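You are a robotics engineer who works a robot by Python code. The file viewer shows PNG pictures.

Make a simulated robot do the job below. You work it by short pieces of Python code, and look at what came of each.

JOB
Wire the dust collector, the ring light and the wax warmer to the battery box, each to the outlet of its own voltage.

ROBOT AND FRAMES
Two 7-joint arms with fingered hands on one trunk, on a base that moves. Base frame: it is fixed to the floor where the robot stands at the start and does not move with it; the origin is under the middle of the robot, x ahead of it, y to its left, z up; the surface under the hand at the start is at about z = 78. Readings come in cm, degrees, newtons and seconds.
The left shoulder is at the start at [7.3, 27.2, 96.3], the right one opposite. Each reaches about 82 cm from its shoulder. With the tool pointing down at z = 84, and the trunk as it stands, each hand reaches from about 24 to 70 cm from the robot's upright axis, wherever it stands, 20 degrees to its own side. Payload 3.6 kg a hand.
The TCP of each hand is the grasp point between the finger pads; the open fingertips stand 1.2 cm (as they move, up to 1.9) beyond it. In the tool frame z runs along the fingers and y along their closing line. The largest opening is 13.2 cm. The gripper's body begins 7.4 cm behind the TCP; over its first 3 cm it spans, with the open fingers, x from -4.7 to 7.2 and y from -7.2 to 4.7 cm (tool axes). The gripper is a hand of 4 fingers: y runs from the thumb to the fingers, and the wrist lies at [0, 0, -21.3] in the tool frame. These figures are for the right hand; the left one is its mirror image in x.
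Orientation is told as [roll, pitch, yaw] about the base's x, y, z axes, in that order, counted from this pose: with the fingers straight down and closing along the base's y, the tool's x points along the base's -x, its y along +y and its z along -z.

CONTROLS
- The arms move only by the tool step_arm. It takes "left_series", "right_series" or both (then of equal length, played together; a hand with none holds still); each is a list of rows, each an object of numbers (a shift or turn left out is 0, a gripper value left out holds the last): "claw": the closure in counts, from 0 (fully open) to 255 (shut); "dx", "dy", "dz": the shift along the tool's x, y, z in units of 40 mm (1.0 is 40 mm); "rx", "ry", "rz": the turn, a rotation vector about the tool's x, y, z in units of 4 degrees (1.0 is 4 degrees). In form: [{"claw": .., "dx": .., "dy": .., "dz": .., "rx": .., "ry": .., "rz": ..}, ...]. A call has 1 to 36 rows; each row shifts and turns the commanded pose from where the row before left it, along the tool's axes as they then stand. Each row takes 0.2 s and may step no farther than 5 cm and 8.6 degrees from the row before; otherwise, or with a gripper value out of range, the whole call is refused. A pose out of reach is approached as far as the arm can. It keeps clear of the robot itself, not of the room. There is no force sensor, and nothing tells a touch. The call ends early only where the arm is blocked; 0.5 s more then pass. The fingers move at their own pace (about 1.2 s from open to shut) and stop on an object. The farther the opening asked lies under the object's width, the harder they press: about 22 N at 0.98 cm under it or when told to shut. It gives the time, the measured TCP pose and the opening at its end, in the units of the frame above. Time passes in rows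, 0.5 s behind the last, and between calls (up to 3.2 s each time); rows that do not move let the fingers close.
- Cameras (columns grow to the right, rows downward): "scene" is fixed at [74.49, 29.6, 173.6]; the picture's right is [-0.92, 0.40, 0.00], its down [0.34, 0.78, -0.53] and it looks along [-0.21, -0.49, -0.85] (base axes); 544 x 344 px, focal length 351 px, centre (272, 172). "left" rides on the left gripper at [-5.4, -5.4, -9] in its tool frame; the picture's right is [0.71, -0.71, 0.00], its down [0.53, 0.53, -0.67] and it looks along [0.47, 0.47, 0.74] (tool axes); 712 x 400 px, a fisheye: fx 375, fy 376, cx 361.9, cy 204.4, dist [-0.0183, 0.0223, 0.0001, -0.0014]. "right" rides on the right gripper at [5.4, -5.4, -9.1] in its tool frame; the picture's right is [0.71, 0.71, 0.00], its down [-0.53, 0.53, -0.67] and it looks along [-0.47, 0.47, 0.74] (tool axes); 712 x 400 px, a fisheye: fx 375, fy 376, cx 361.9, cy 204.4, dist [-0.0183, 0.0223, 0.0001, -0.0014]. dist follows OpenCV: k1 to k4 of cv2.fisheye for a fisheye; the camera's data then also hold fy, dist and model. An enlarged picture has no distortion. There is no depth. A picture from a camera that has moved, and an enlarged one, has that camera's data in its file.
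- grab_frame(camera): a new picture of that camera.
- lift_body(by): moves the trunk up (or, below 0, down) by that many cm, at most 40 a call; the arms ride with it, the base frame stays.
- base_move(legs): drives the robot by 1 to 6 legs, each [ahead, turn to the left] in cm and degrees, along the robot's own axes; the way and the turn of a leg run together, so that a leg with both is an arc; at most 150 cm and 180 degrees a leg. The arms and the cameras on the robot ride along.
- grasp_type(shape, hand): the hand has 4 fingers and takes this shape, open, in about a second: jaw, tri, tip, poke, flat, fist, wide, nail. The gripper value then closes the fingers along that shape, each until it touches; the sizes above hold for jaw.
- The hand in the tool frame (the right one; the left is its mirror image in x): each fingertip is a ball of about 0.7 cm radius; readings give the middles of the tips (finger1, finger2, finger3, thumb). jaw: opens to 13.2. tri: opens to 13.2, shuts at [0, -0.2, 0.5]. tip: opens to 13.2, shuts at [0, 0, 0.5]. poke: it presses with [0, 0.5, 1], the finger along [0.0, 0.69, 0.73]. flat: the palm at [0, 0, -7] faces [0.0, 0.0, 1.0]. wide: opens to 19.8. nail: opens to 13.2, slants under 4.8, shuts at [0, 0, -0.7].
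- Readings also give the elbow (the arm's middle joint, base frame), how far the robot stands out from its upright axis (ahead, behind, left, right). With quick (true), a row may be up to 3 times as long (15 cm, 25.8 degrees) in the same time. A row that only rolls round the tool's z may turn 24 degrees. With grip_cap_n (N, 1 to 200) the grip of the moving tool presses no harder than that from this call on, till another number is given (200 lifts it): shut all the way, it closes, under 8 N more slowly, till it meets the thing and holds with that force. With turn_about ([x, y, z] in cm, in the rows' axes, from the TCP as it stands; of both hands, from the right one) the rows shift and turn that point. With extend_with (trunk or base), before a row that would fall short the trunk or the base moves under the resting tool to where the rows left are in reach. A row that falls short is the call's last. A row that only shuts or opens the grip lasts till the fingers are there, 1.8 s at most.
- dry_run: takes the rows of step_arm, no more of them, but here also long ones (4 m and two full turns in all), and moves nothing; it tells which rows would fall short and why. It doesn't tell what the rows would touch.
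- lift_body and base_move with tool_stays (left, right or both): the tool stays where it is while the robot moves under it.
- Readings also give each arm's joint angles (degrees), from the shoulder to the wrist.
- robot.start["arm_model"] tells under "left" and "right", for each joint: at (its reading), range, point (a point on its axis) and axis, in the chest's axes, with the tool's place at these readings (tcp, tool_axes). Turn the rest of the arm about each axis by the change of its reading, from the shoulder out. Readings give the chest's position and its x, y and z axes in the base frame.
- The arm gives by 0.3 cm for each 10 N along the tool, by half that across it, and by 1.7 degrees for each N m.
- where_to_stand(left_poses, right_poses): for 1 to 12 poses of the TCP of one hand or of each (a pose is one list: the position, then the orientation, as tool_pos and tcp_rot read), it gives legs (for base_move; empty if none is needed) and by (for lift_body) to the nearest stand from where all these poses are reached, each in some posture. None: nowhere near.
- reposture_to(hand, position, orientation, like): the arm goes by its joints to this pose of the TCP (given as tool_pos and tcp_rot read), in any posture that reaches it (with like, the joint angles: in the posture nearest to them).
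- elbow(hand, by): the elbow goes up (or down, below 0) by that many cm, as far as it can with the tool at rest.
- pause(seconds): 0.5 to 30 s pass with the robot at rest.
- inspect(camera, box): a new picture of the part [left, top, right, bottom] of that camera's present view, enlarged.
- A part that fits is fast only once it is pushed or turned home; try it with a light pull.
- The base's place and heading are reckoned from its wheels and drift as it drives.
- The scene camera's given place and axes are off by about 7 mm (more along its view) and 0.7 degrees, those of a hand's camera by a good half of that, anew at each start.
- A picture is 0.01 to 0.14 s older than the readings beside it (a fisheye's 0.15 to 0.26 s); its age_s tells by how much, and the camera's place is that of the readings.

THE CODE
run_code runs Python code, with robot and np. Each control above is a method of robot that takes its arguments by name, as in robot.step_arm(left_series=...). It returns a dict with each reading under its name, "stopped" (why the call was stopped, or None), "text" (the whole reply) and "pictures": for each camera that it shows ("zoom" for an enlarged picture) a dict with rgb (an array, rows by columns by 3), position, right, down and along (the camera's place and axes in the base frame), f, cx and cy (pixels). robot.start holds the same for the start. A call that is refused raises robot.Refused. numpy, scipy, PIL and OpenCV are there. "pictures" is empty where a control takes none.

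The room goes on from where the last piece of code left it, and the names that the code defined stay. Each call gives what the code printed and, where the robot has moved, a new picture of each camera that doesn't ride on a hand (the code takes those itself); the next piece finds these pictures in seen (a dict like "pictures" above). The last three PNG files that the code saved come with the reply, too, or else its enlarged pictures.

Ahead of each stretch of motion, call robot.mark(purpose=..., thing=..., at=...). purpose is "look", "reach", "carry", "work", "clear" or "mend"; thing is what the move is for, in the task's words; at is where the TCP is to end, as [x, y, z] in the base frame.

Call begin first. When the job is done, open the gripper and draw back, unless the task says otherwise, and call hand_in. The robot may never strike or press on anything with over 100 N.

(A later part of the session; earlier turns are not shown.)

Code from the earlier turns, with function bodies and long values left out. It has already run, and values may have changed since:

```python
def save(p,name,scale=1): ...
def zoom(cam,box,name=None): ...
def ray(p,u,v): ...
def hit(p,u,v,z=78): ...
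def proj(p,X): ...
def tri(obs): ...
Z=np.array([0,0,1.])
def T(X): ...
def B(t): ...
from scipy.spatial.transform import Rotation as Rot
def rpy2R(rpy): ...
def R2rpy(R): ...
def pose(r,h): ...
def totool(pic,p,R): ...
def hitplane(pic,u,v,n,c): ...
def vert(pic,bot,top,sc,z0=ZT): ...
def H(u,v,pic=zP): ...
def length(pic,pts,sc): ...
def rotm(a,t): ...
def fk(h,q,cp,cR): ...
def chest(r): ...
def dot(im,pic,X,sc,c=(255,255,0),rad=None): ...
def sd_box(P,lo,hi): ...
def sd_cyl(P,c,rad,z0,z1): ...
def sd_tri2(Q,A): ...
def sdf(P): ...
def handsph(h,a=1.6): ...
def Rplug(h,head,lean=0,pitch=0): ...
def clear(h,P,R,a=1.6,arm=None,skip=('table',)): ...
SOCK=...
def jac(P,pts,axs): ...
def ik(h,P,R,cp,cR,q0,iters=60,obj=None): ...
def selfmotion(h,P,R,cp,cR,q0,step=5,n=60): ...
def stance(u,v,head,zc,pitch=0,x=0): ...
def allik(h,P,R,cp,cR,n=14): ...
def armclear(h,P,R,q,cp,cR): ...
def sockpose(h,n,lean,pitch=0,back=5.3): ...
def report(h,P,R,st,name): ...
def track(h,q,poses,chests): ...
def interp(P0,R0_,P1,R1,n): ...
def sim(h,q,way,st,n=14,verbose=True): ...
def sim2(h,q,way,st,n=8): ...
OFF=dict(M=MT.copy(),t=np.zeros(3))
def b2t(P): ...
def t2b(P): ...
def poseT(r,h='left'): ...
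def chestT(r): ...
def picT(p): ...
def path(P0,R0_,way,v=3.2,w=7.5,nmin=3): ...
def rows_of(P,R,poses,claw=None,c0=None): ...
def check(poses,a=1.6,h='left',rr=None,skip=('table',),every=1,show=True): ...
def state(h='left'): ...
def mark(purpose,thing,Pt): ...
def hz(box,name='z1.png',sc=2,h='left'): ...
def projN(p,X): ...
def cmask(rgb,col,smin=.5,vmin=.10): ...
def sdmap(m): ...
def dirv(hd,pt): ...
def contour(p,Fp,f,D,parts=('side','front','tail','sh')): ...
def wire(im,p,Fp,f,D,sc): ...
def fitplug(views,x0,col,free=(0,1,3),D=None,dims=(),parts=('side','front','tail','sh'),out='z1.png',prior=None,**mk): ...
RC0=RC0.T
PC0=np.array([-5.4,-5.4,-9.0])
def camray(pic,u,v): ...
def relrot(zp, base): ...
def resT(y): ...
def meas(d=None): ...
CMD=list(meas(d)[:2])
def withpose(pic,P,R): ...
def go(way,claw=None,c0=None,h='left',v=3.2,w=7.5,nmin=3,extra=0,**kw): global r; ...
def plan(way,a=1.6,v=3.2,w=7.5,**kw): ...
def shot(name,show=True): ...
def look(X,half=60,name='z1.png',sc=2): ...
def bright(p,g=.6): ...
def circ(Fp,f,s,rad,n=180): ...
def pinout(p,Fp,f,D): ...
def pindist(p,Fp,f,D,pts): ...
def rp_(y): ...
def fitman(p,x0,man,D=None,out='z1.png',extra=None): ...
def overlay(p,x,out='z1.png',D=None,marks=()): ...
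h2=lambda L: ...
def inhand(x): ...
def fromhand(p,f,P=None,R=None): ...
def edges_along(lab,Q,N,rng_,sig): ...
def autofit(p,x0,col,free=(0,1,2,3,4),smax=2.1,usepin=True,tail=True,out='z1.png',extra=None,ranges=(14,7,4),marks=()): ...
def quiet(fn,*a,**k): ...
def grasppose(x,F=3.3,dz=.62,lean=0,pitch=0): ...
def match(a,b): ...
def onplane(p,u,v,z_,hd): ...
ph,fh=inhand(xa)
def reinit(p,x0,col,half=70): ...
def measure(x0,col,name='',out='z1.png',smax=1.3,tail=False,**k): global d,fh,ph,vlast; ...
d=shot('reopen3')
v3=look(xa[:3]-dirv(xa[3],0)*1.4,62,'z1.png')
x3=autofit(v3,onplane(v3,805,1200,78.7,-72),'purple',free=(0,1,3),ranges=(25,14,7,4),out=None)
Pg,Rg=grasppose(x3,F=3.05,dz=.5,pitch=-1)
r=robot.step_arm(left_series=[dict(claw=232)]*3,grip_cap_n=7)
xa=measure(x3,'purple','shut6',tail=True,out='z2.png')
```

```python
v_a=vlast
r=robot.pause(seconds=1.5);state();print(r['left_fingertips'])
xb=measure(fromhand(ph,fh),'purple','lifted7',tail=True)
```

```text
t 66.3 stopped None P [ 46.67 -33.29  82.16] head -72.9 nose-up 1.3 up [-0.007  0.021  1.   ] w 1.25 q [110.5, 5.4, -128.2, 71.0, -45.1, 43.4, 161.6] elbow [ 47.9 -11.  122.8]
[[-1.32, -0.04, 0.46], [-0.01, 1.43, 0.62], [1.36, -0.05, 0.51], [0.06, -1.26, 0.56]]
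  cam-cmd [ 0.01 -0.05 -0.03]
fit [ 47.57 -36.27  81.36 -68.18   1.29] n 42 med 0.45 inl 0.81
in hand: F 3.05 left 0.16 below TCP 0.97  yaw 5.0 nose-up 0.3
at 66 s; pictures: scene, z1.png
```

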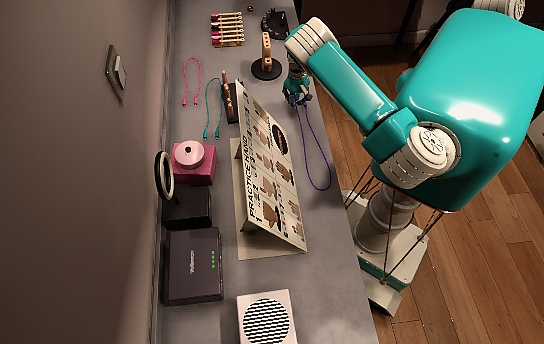

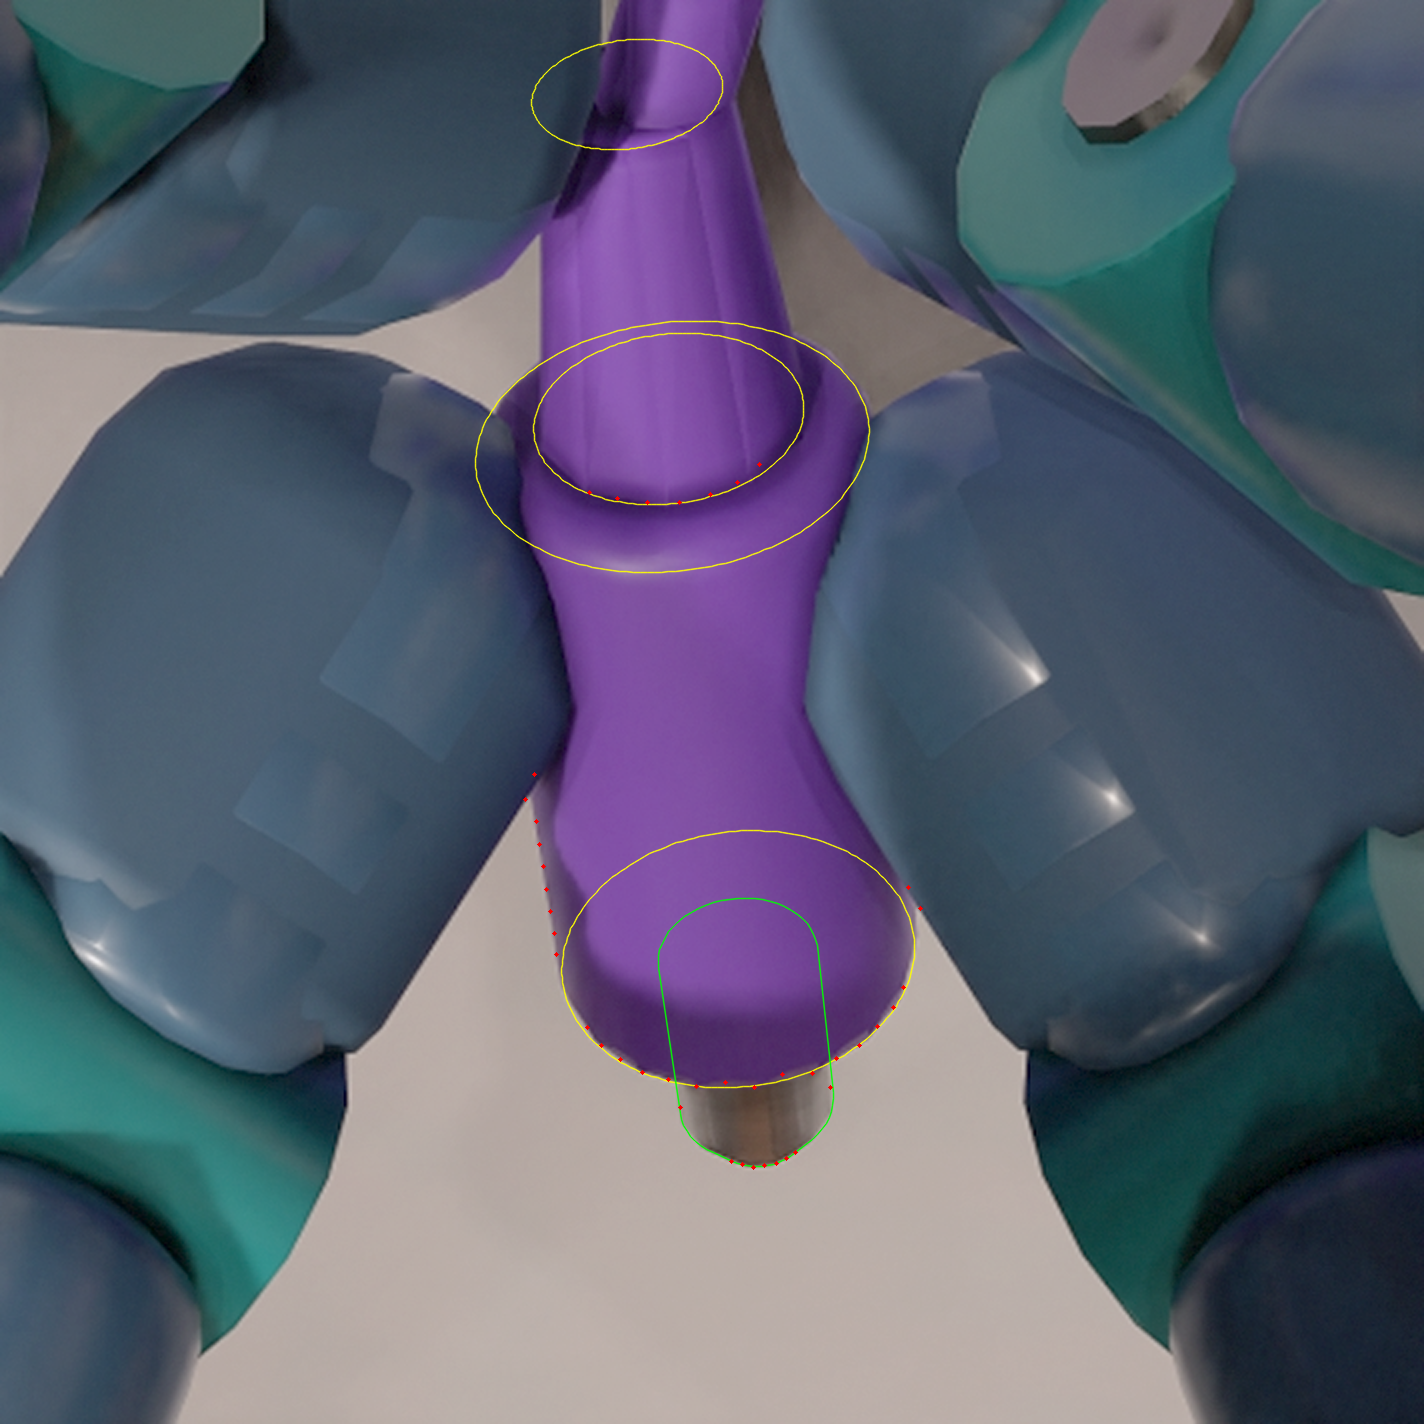

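```python
def waist(p):
    m=cmask(p['rgb'],'purple',smin=.42,vmin=.06);w_=m[330:400].sum(1);return w_.min()
print(waist(v_a),waist(vlast))
for i in range(2):
    r=robot.pause(seconds=1.5);print(r['clock'],r['left_grip_width'],r['left_fingertips'])
    xb=measure(fromhand(ph,fh),'purple','lifted8',tail=True);print(waist(vlast))
```

```text
126 117
67.8 1.15 [[-1.26, -0.01, 0.53], [-0.01, 1.43, 0.62], [1.43, 0.07, 0.51], [0.06, -1.26, 0.56]]
  cam-cmd [ 0.02 -0.05 -0.03]
fit [ 47.55 -36.23  81.36 -68.68   2.08] n 41 med 0.48 inl 0.88
in hand: F 3.00 left 0.15 below TCP 0.97  yaw 4.5 nose-up 1.1
105
69.5 1.25 [[-1.27, 0.03, 0.53], [0.01, 1.44, 0.54], [1.36, -0.05, 0.47], [0.06, -1.26, 0.56]]
  cam-cmd [ 0.02 -0.05 -0.03]
fit [ 47.53 -36.21  81.35 -68.85   0.74] n 40 med 0.46 inl 0.85
in hand: F 2.98 left 0.14 below TCP 0.98  yaw 4.4 nose-up -0.3
102
at 70 s; pictures: scene, z1.png
```

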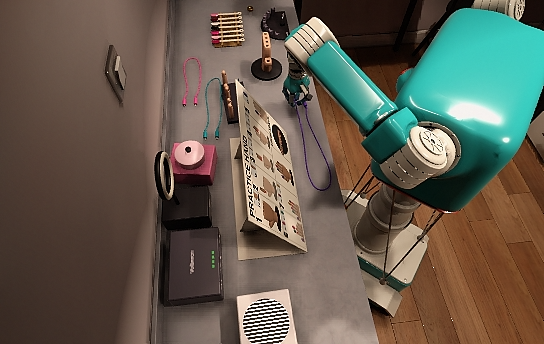

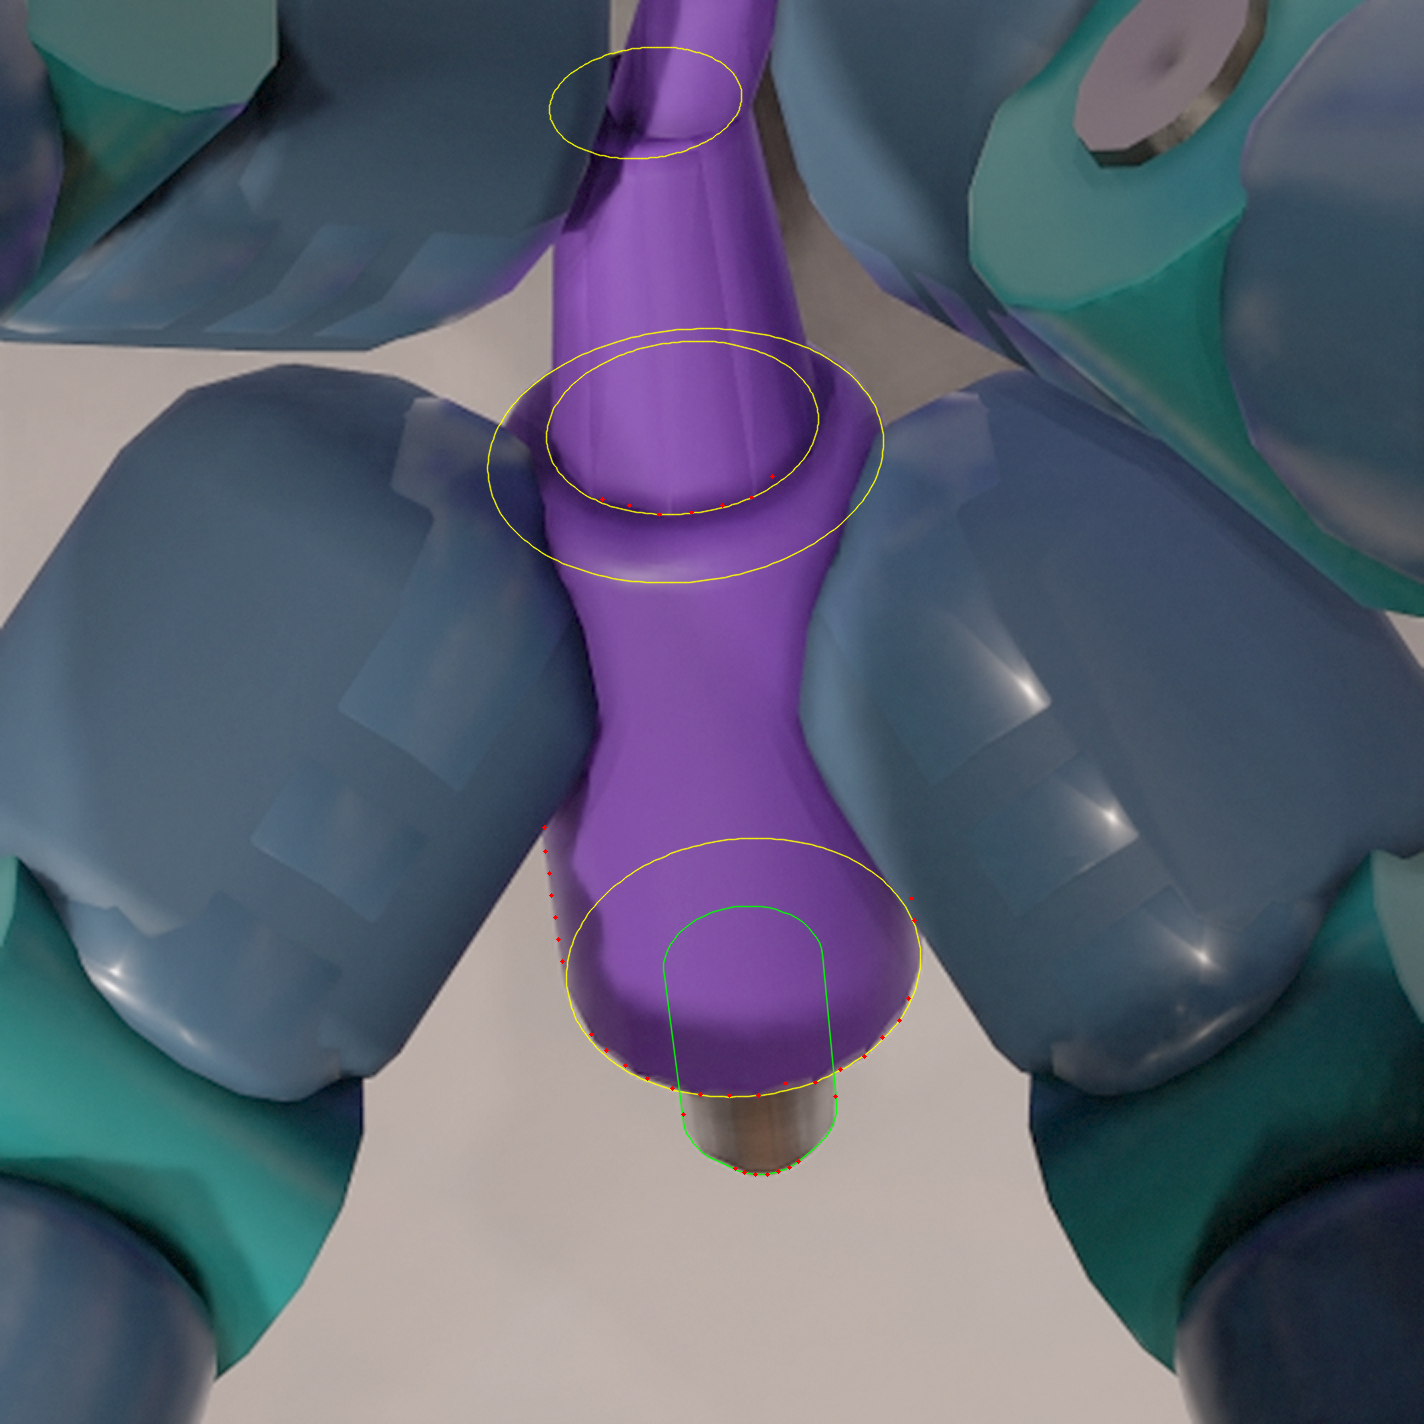

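```python
def reframe(dt,dyaw=0,about=None):
    """move my table frame: new = Rz(dyaw)(old-about)+about+dt"""
    Rz=rotm(Z,np.radians(dyaw));ab=np.zeros(3) if about is None else np.array(about,float)
    OFF['M']=Rz@OFF['M'];OFF['t']=Rz@(OFF['t']-ab)+ab+dt;CMD[0]=Rz@(CMD[0]-ab)+ab+dt;CMD[1]=Rz@CMD[1]
reframe(np.array([-1.45,-1.0,.8]))
print(CMD[0],chestT(r)[0])
def ridepose(turn,ahead=0,rr=None):
    rr=rr or r;b=rr['robot x, y, heading'];c=b2t([b[0],b[1],0]);hd=np.radians(b[2]+turn/2)
    Rz=rotm(Z,np.radians(turn));dt=OFF['M']@np.array([np.cos(hd),np.sin(hd),0])*ahead*np.sinc(turn/360)
    return lambda P,R:(Rz@(P-c)+c+dt,Rz@R)
def simseq(q,st,P,R,way,a=1.5,v=3.2,w=7.5,show=True,skip=('table',)):
    fake={'left_joint angles':q};global chestT
    old=chestT;chestT=lambda rr:st
    try: out=check(path(P,R,way,v,w),a,rr=fake,show=show,skip=skip)
    finally: chestT=old
    return out[0]
q=np.array(r['left_joint angles']);st=chestT(r)
for hd1,turn in((-85,45),(-80,50)):
    w1=[(np.array([45.3,-30,87]),Rplug('left',-76)),(np.array([46,-18,88]),Rplug('left',hd1))]
    q1=simseq(q,st,*CMD,w1);T_=ridepose(turn);P1,R1=T_(*w1[-1]);st1=T_(*st);print(P1)
    w2=[(np.array([44,26,90]),Rplug('left',-12)),(np.array([46,33.3,89]),Rplug('left',-2))]
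    q2=simseq(q1,st1,P1,R1,w2)
    q3=simseq(q2,st1,*w2[-1],[(np.array([53,33.5,82.8]),Rplug('left',-2,0,-5))])
```

```text
[ 45.08058011 -34.3805912   83.07688667] [ 10.40701968  -5.01326355 115.61      ]
rows 8 ikerr 0.0 limit margin 9 q [ 127.   24. -138.  115.  -57.   24.  163.] elbow [ 49.  -5. 135.] [(5.3, ('poster', 'fing'), 6), (6.1, ('strutR', 'fing'), 7), (7.9, ('plate', 'fing'), 4), (8.0, ('poster', 'palm'), 7), (8.8, ('strutR', 'palm'), 7)]
[45.14894288 11.43554254 88.        ]
rows 9 ikerr 4.37 limit margin 0 q [ 120.   62. -147.  115.  -69.   35.  172.] elbow [ 31.  42. 133.] [(5.8, ('poster', 'fing'), 0), (6.6, ('strutL', 'fing'), 0), (8.4, ('plate', 'fing'), 0), (8.6, ('poster', 'palm'), 0), (9.0, ('dust', 'fing'), 8)]
rows 5 ikerr 0.67 limit margin 0 q [ 107.   52. -143.   99.  -68.   28.  171.] elbow [ 36.  40. 128.] [(0.5, ('dust', 'fing'), 4), (5.0, ('dust', 'palm'), 4), (10.8, ('poster', 'fing'), 2), (10.9, ('poster', 'palm'), 4), (11.5, ('dust', 'cam'), 4)]
rows 8 ikerr 0.0 limit margin 5 q [ 128.   23. -139.  115.  -55.   23.  167.] elbow [ 49.  -5. 135.] [(5.2, ('poster', 'fing'), 6), (6.2, ('strutR', 'fing'), 7), (7.9, ('plate', 'fing'), 4), (7.9, ('poster', 'palm'), 7), (8.9, ('strutR', 'palm'), 7)]
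[43.6430779  14.43534464 88.        ]
rows 9 ikerr 0.81 limit margin 0 q [ 120.   52. -147.  110.  -59.   33.  166.] elbow [ 30.  40. 133.] [(7.0, ('poster', 'fing'), 0), (8.9, ('plate', 'fing'), 0), (9.0, ('dust', 'fing'), 8), (9.0, ('strutL', 'fing'), 0), (9.8, ('poster', 'palm'), 0)]
rows 5 ikerr 0.01 limit margin 1 q [ 107.   45. -142.   93.  -59.   29.  163.] elbow [ 34.  39. 127.] [(0.5, ('dust', 'fing'), 4), (5.0, ('dust', 'palm'), 4), (10.8, ('poster', 'fing'), 2), (10.9, ('poster', 'palm'), 4), (11.5, ('dust', 'cam'), 4)]
at 70 s; pictures: none, as the robot has not moved
```

```python
for p1_,hd1,turn,ahead,lean in(((46.5,-21,88),-84,60,-4,12),((46.5,-21,88),-84,55,-6,15),((46.5,-24,88),-84,62,-8,12),((46.5,-24,88),-84,70,-8,8)):
    print(p1_,turn,ahead,lean)
    w1=[(np.array([45.3,-31,86.5]),Rplug('left',-76)),(np.array(p1_),Rplug('left',hd1,lean/2))]
    q1=simseq(q,st,*CMD,w1);T_=ridepose(turn,ahead);P1,R1=T_(*w1[-1]);st1=T_(*st);print(P1,'max u',max(ridepose(turn*t,ahead*t)(*w1[-1])[0][0] for t in np.linspace(0,1,11)).round(1),st1[0])
    w2=[(np.array([44.5,27,89]),Rplug('left',-10,lean)),(np.array([46,33.3,89]),Rplug('left',-2,lean))]
    q2=simseq(q1,st1,P1,R1,w2)
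    q3=simseq(q2,st1,*w2[-1],[(np.array([53,33.5,82.8]),Rplug('left',-2,lean,-5))])
```

```text
(46.5, -21, 88) 60 -4 12
rows 7 ikerr 0.0 limit margin 11 q [ 119.   29. -131.  106.  -51.   33.  153.] elbow [ 53.  -3. 132.] [(4.6, ('poster', 'fing'), 6), (6.1, ('strutR', 'fing'), 6), (6.7, ('poster', 'palm'), 6), (7.7, ('plate', 'fing'), 4), (8.2, ('strutR', 'palm'), 6)]
[38.94500505 19.46303955 88.        ] max u 48.8 [  7.053595    -3.80103008 115.61      ]
rows 7 ikerr 0.01 limit margin 16 q [ 107.   44. -128.   83.  -41.   48.  141.] elbow [ 23.  43. 127.] [(9.0, ('dust', 'fing'), 5), (9.4, ('poster', 'fing'), 2), (10.8, ('plate', 'fing'), 1), (12.0, ('poster', 'palm'), 2), (12.7, ('dust', 'palm'), 5)]
rows 5 ikerr 0.0 limit margin 20 q [  94.   33. -123.   60.  -39.   48.  134.] elbow [ 27.  40. 119.] [(0.1, ('dust', 'fing'), 4), (4.4, ('dust', 'palm'), 4), (11.3, ('dust', 'cam'), 4), (11.7, ('poster', 'fing'), 2), (12.8, ('poster', 'palm'), 4)]
(46.5, -21, 88) 55 -6 15
rows 7 ikerr 0.0 limit margin 11 q [ 118.   30. -130.  106.  -51.   34.  152.] elbow [ 53.  -3. 131.] [(4.5, ('poster', 'fing'), 6), (6.0, ('strutR', 'fing'), 6), (6.4, ('poster', 'palm'), 6), (7.6, ('plate', 'fing'), 6), (8.0, ('strutR', 'palm'), 6)]
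[38.95382923 17.05305172 88.        ] max u 48.2 [  5.15617835  -3.34297157 115.61      ]
rows 8 ikerr 0.01 limit margin 17 q [ 105.   50. -128.   85.  -39.   48.  139.] elbow [ 24.  44. 127.] [(8.9, ('dust', 'fing'), 6), (9.3, ('poster', 'fing'), 2), (10.5, ('plate', 'fing'), 1), (11.9, ('poster', 'palm'), 1), (12.5, ('dust', 'palm'), 7)]
rows 5 ikerr 0.0 limit margin 20 q [  92.   38. -122.   62.  -37.   48.  132.] elbow [ 27.  41. 119.] [(-0.1, ('dust', 'fing'), 4), (4.2, ('dust', 'palm'), 4), (11.2, ('dust', 'cam'), 4), (11.9, ('poster', 'fing'), 2), (13.1, ('plate', 'fing'), 4)]
(46.5, -24, 88) 62 -8 12
rows 6 ikerr 0.0 limit margin 11 q [ 117.   26. -128.  100.  -49.   37.  151.] elbow [ 52.  -5. 131.] [(5.0, ('poster', 'fing'), 5), (6.9, ('poster', 'palm'), 5), (7.7, ('plate', 'fing'), 5), (7.8, ('strutR', 'fing'), 5), (9.7, ('strutR', 'palm'), 5)]
[36.98865946 19.5907518  88.        ] max u 48.8 [  3.27973833  -3.36372546 115.61      ]
rows 8 ikerr 0.01 limit margin 20 q [ 103.   35. -123.   68.  -38.   55.  137.] elbow [ 21.  41. 124.] [(9.0, ('dust', 'fing'), 6), (9.6, ('poster', 'fing'), 3), (11.0, ('plate', 'fing'), 2), (12.2, ('poster', 'palm'), 3), (12.7, ('dust', 'palm'), 6)]
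rows 5 ikerr 0.01 limit margin 24 q [  89.   19. -118.   34.  -37.   61.  126.] elbow [ 25.  35. 114.] [(0.1, ('dust', 'fing'), 4), (4.4, ('dust', 'palm'), 4), (11.3, ('dust', 'cam'), 4), (11.7, ('poster', 'fing'), 2), (12.8, ('poster', 'palm'), 4)]
(46.5, -24, 88) 70 -8 8
rows 6 ikerr 0.0 limit margin 11 q [ 119.   25. -129.  100.  -50.   36.  154.] elbow [ 51.  -5. 131.] [(5.0, ('poster', 'fing'), 5), (7.2, ('poster', 'palm'), 5), (7.7, ('plate', 'fing'), 5), (8.0, ('strutR', 'fing'), 5), (10.0, ('strutR', 'palm'), 5)]
[33.51481186 23.63395755 88.        ] max u 49.0 [  3.32858943  -3.78850339 115.61      ]
rows 8 ikerr 0.0 limit margin 19 q [ 102.   21. -120.   52.  -40.   63.  134.] elbow [ 20.  36. 122.] [(9.0, ('dust', 'fing'), 6), (9.5, ('poster', 'fing'), 4), (11.5, ('plate', 'fing'), 3), (12.2, ('poster', 'palm'), 4), (12.9, ('dust', 'palm'), 6)]
rows 5 ikerr 2.32 limit margin 12 q [  88.    6. -116.   19.  -40.   67.  124.] elbow [ 22.  31. 112.] [(0.3, ('dust', 'fing'), 4), (4.6, ('dust', 'palm'), 4), (11.4, ('dust', 'cam'), 4), (11.4, ('poster', 'fing'), 2), (12.2, ('poster', 'palm'), 4)]
at 70 s; pictures: none, as the robot has not moved
```

```python
mark('carry','plug of the purple cable to the dust collector',np.array([46,33.3,89]))
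w1=[(np.array([45.3,-31,86.3]),Rplug('left',-76)),(np.array([46.2,-21,88]),Rplug('left',-84,6))]
go(w1,v=2.6)
def drive(legs,**k):
    global r
    P0,R0_=pose(r,'left');b0=np.array(r['robot x, y, heading']);r=robot.base_move(legs=legs,**k);b1=np.array(r['robot x, y, heading'])
    if not k.get('tool_stays'):
        Rz=rotm(Z,np.radians(b1[2]-b0[2]));c0=b2t([b0[0],b0[1],0]);c1=b2t([b1[0],b1[1],0]);CMD[0]=Rz@(CMD[0]-c0)+c1;CMD[1]=Rz@CMD[1]
    Pm,Rm,Ps=meas();state();print('  base',b1,chestT(r)[0].round(1),'read-cmd',[(x-CMD[0]).round(2).tolist() for x in Ps],np.degrees(Rot.from_matrix(Rm@CMD[1].T).as_rotvec()).round(2))
    if r['stopped'] or 'cut short' in r['text']: print(r['text']);CMD[:]=Pm,Rm
drive([[-3,53]])
xb=measure(fromhand(ph,fh),'purple','carry1',tail=True);save(d['pic'],'l.png',2)
```

```text
t 71.6 stopped None P [ 46.4  -20.97  88.03] head -83.7 nose-up 0.1 up [0.106 0.013 0.994] w 1.15 q [119.2, 28.8, -130.7, 106.6, -52.3, 32.8, 154.6] elbow [ 52.8  -3.2 132.2]
  cmd [ 46.2 -21.   88. ] read-cmd [[0.2, 0.03, 0.03], [-0.08, 0.06, 0.26]] rot [-0.1   0.1   0.25]
t 74.8 stopped None P [43.01 10.41 87.99] head -31.6 nose-up 0.1 up [0.054 0.091 0.994] w 1.2 q [119.2, 28.9, -130.9, 106.8, -52.4, 32.7, 154.6] elbow [ 33.1  26.4 132.2]
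  base [ 6.67 -9.25 -3.5 ] [  8.3  -8.1 115.9] read-cmd [[-0.1, 0.11, -0.01], [-0.23, 0.12, 0.21]] [-0.08 -0.05  0.43]
  cam-cmd [-0.78  0.62  0.06]
fit [ 45.74   8.66  86.86 -27.55   0.81] n 39 med 0.52 inl 0.79
in hand: F 3.11 left 0.14 below TCP 1.13  yaw 4.4 nose-up 1.3
at 76 s; pictures: scene, z1.png, l.png
```

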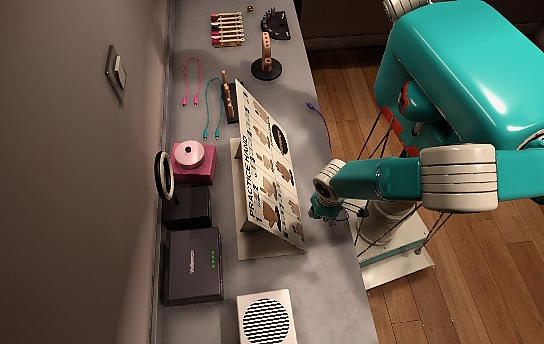

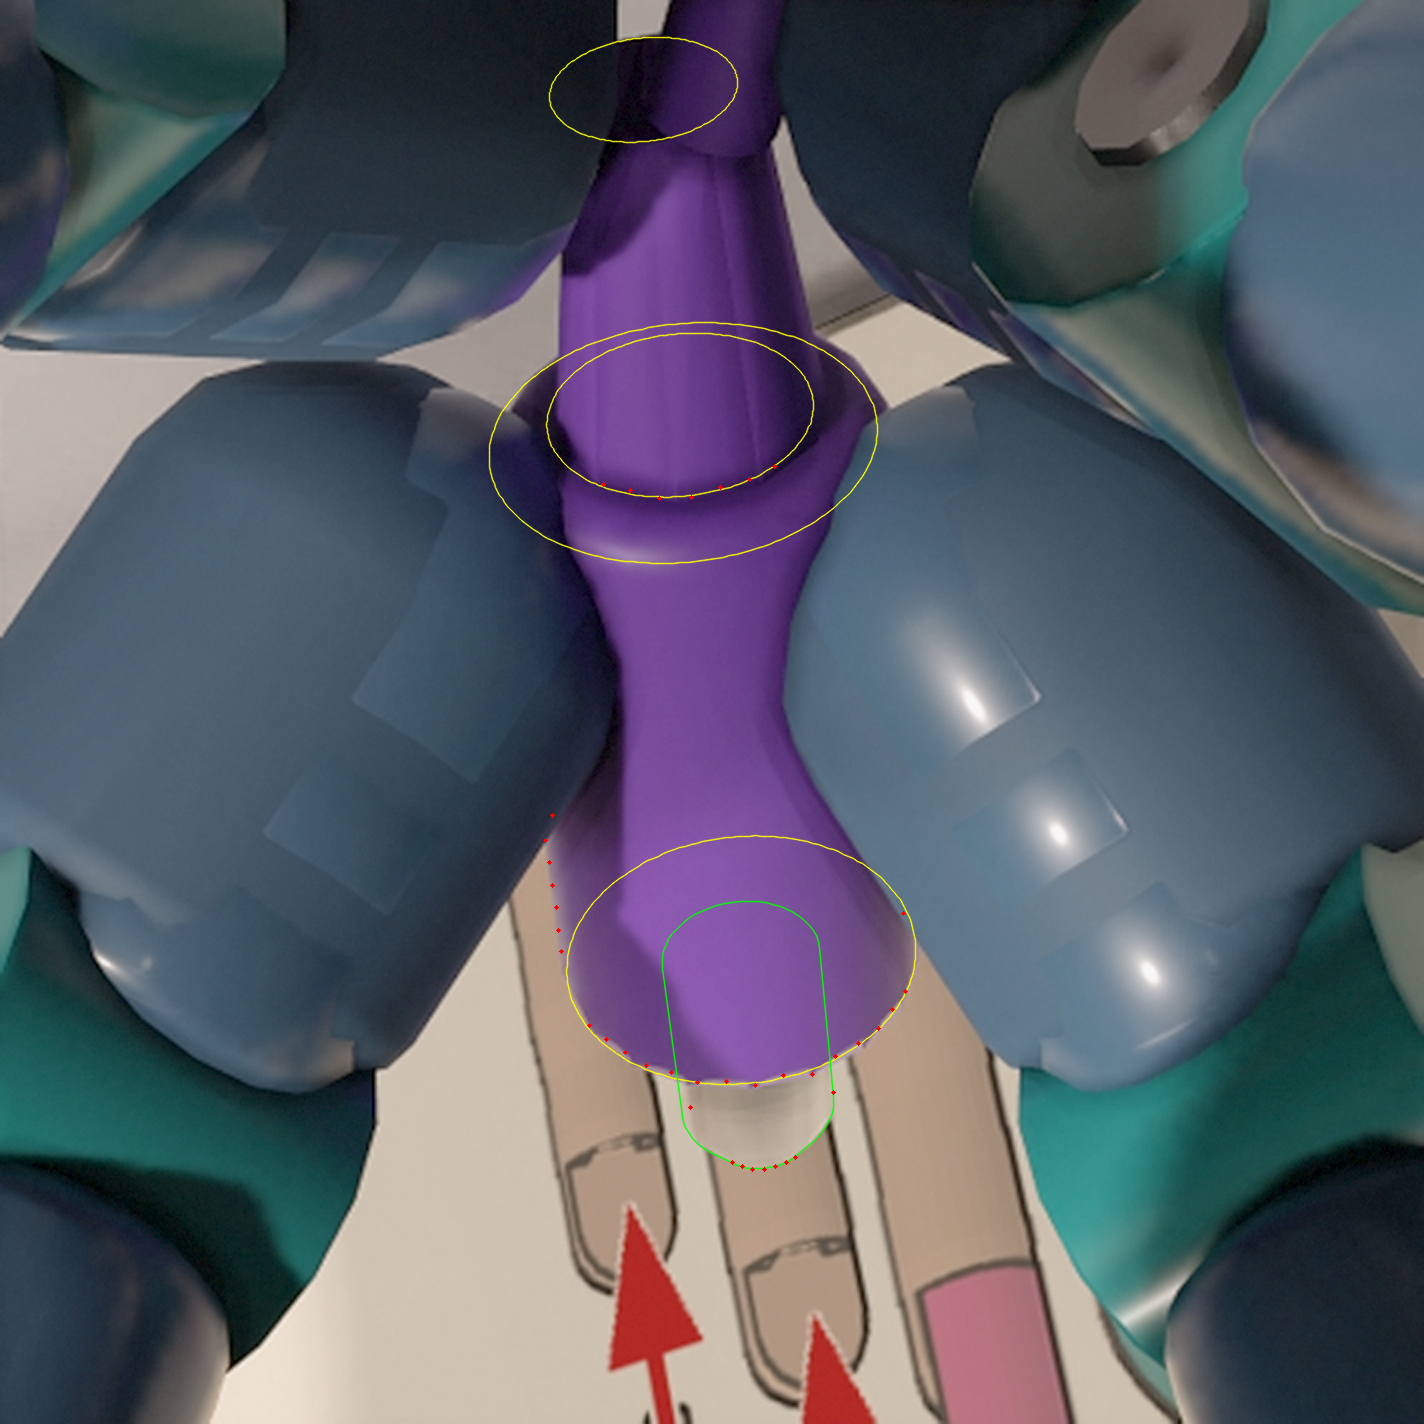

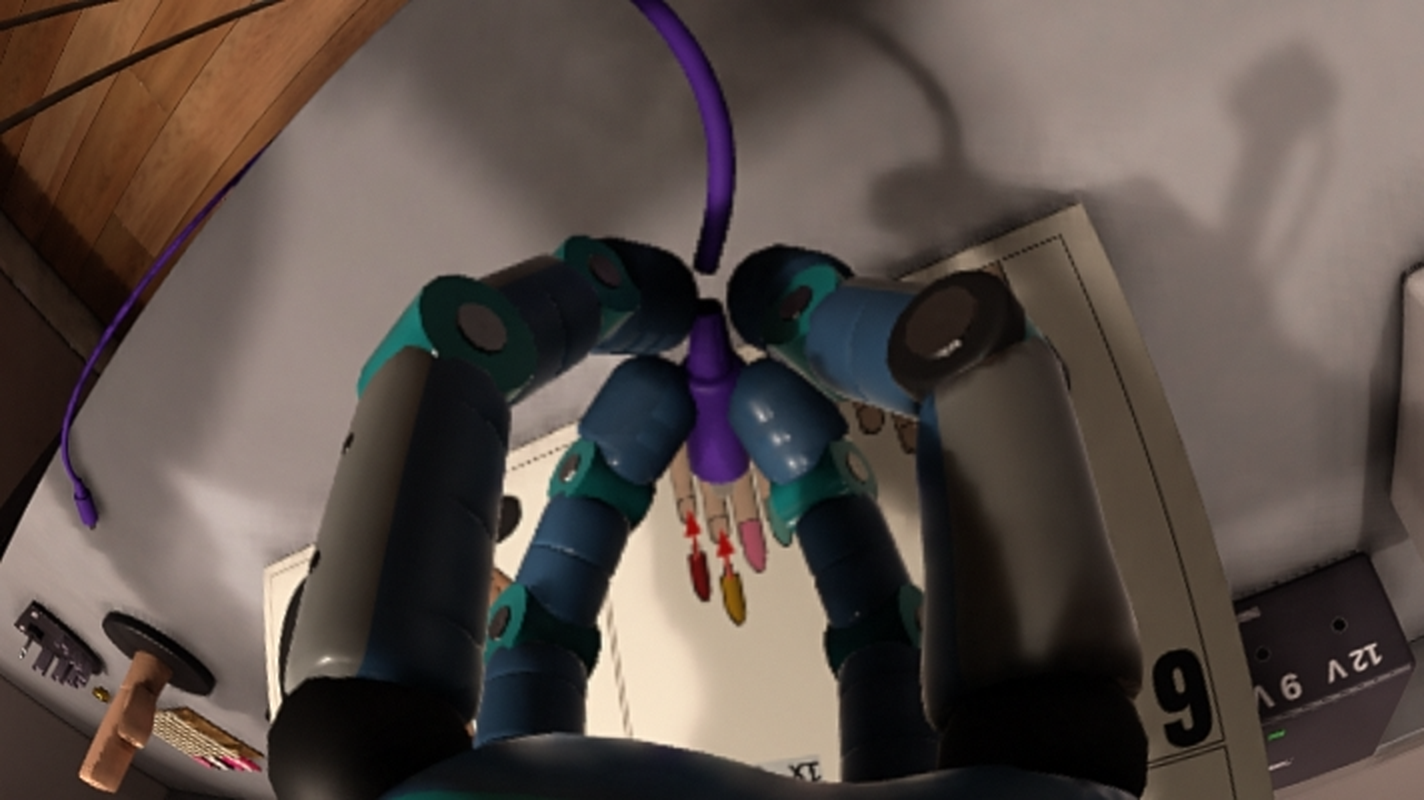

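```python
def campose(p=None):
    p=p or robot.grab_frame(camera='left')['pictures']['left'];Rc=np.c_[p['right'],p['down'],p['along']]@RC0.T
    return b2t(p['position']-Rc@PC0),OFF['M']@Rc
P,R=campose();print(P-CMD[0],np.degrees(Rot.from_matrix(R@CMD[1].T).as_rotvec()).round(2));CMD[:]=P,R
w2=[(np.array([45,26,89]),Rplug('left',-12,10)),(np.array([47,33.3,88.5]),Rplug('left',-3,10,-2))]
plan(w2)
go(w2,v=2.8)
xb=measure(fromhand(ph,fh),'purple','dust1',tail=True,out='z2.png');save(d['pic'],'l.png',2);print(r['left_fingertips'])
vd1=look([56.3,34.5,82],90,'z1.png');sd1=d
```

```text
[-0.13844612 -0.07364058 -0.00091926] [-0.1  -0.01  0.54]
rows 10 ikerr 0.0 limit margin 11 q [ 108.   58. -136.   93.  -45.   41.  140.] elbow [ 25.  41. 129.] [(7.1, ('poster', 'fing'), 0), (7.7, ('strutL', 'fing'), 0), (7.8, ('dust', 'fing'), 9), (8.9, ('plate', 'fing'), 0), (9.6, ('poster', 'palm'), 2)]
t 78.9 stopped None P [47.07 33.53 88.4 ] head -2.9 nose-up 1.7 up [-0.021  0.179  0.984] w 1.2 q [104.8, 61.1, -129.9, 93.3, -51.1, 44.2, 143.2] elbow [ 24.6  42.6 127.8]
  cmd [47.  33.3 88.5] read-cmd [[0.07, 0.23, -0.1], [-0.06, 0.27, 0.14]] rot [-0.24  0.16 -0.17]
  cam-cmd [ 0.07  0.09 -0.05]
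fit [50.25 33.09 87.39  1.75  4.21] n 29 med 0.98 inl 0.72
in hand: F 3.21 left 0.16 below TCP 1.21  yaw 3.9 nose-up 3.0
[[-1.27, 0.03, 0.53], [-0.03, 1.29, 0.51], [1.36, -0.05, 0.47], [0.06, -1.26, 0.56]]
at 84 s; pictures: scene, z2.png, l.png, z1.png
```

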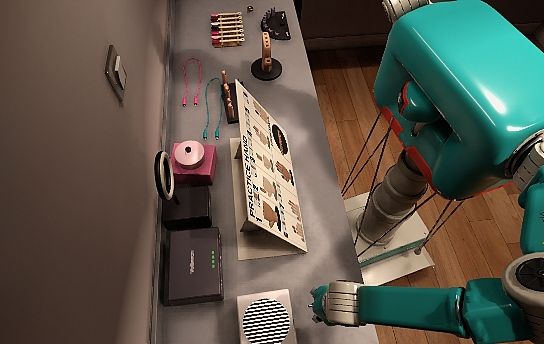

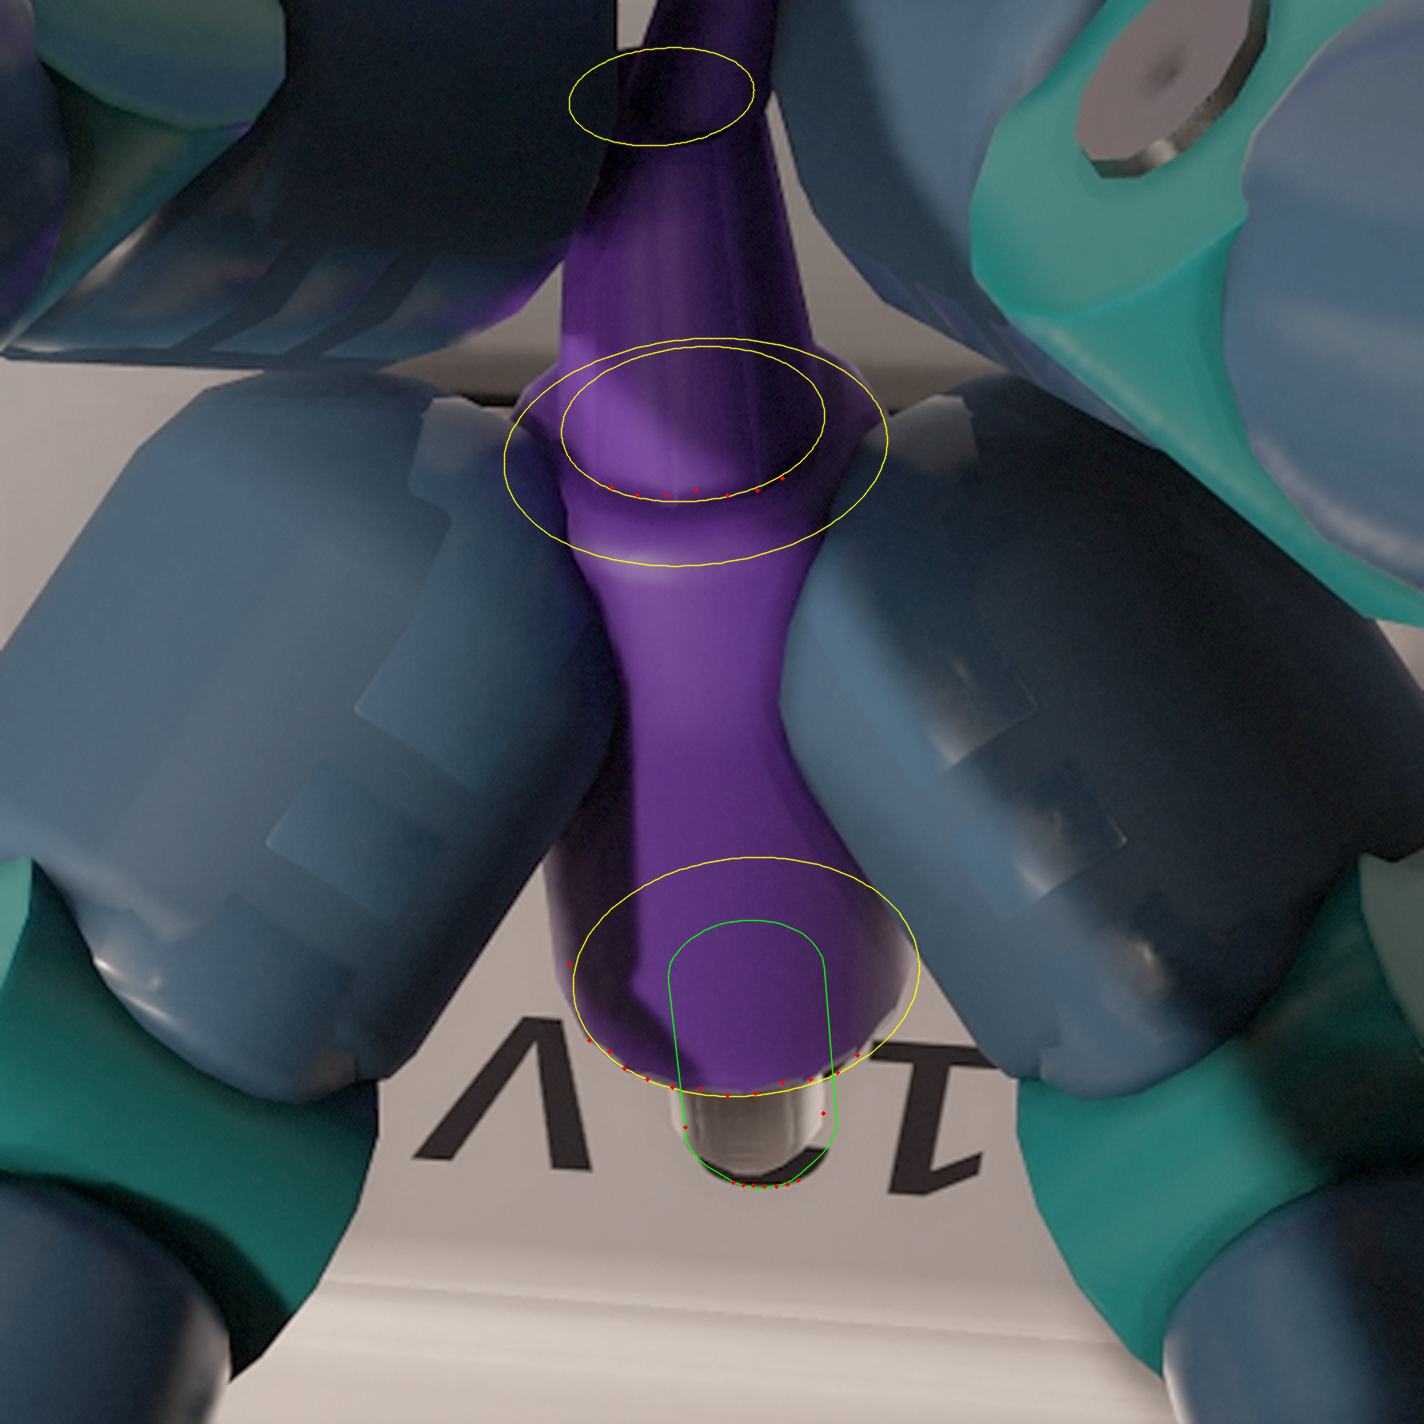

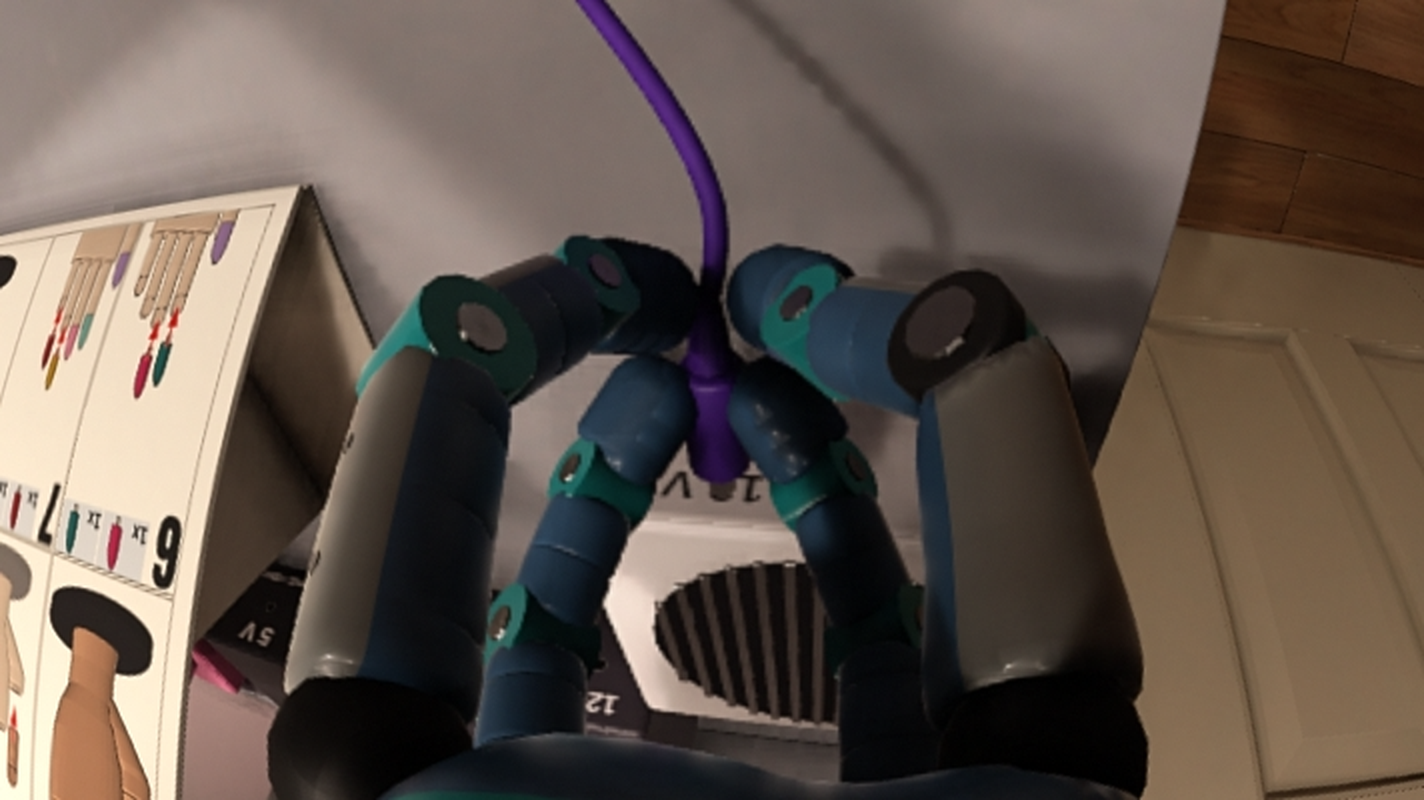

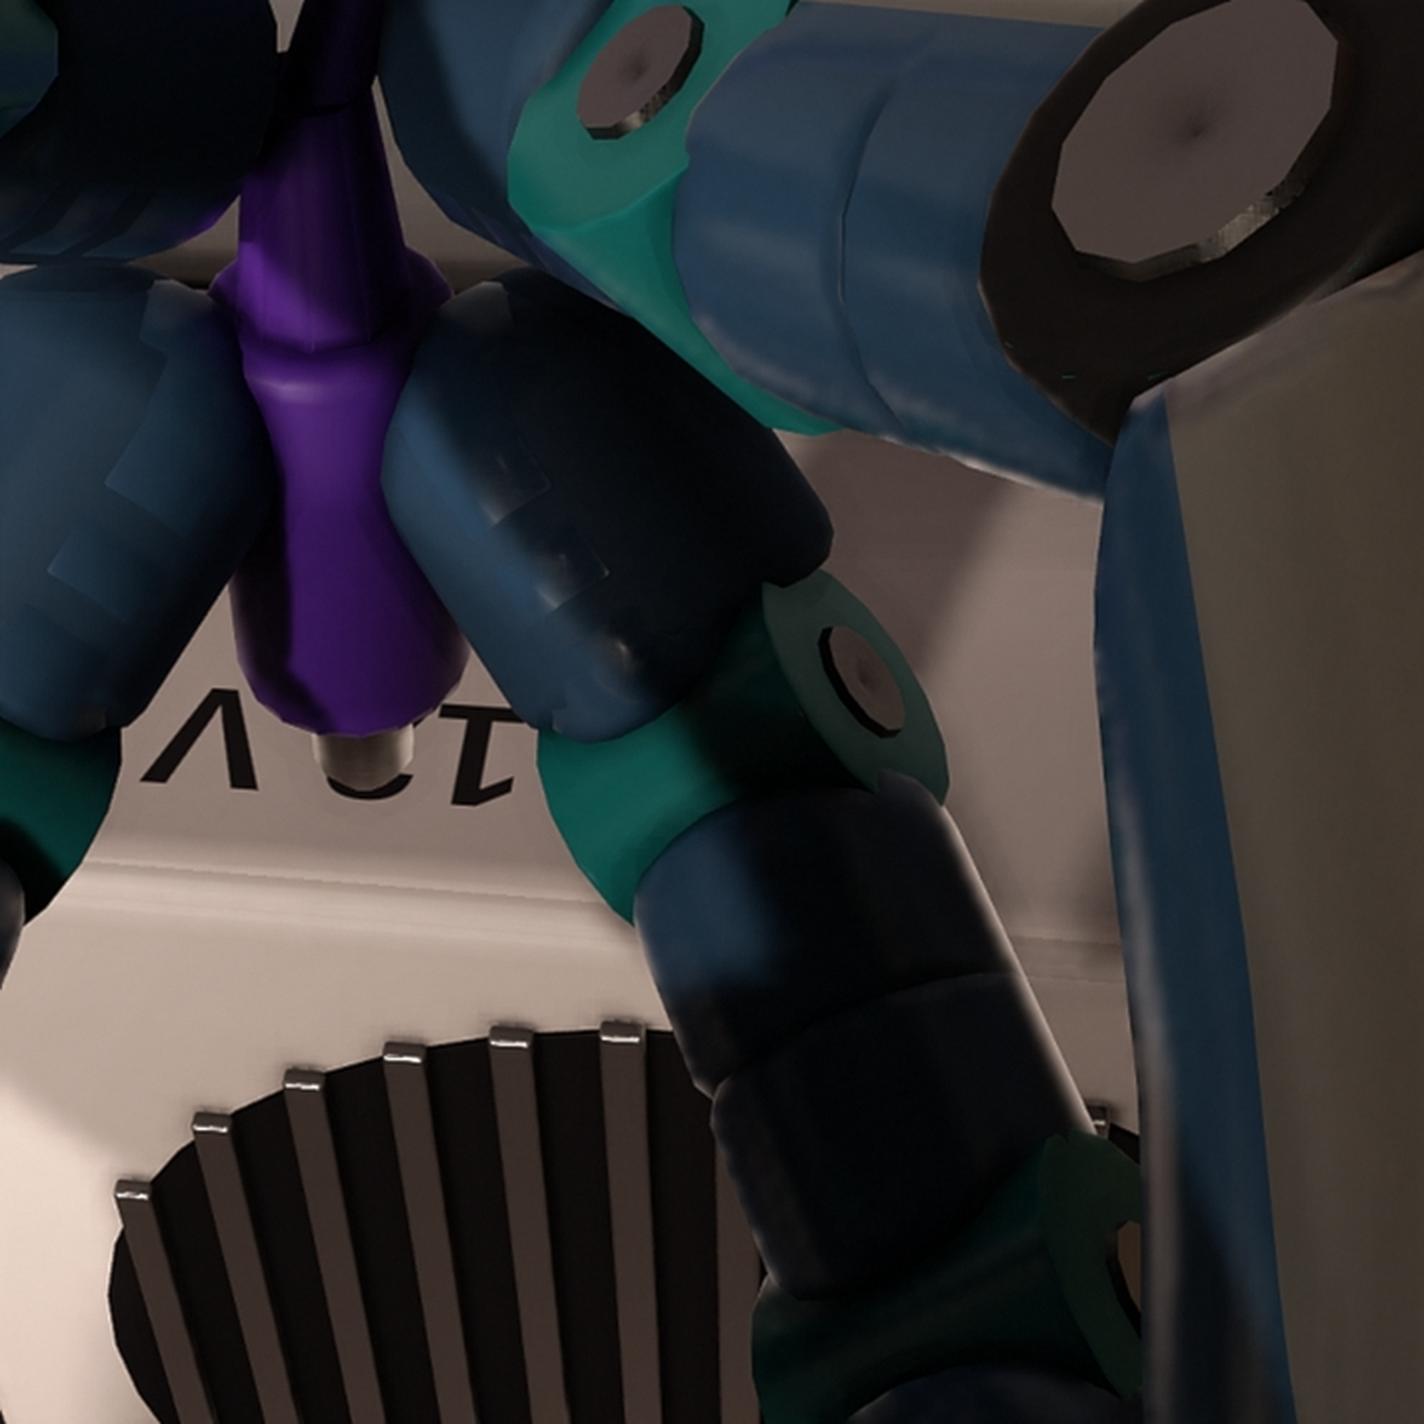

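```python
vz1=vlast
print('face foot',hit(vz1,490/2,400/2,78.9).round(2),hit(vz1,920/2,408/2,78.9).round(2))
print('poster corner',hit(sd1['v'],305/2,186/2,79.2).round(2))
print('top edge',[hit(vd1,u/2,v/2,85.3).round(2) for u,v in((95,875),(630,915),(1000,950))])
save(zoom('scene',[320,190,440,330]),'z1.png',2)
save(robot.grab_frame(camera='right')['pictures']['right'],'r.png',2)
```

```text
face foot [55.03 29.9  78.9 ] [54.87 32.41 78.9 ]
poster corner [48.06 17.85 79.2 ]
top edge [array([55.17, 30.54, 85.3 ]), array([54.99, 34.39, 85.3 ]), array([54.96, 36.9 , 85.3 ])]
at 89 s; pictures: z1.png, r.png
```

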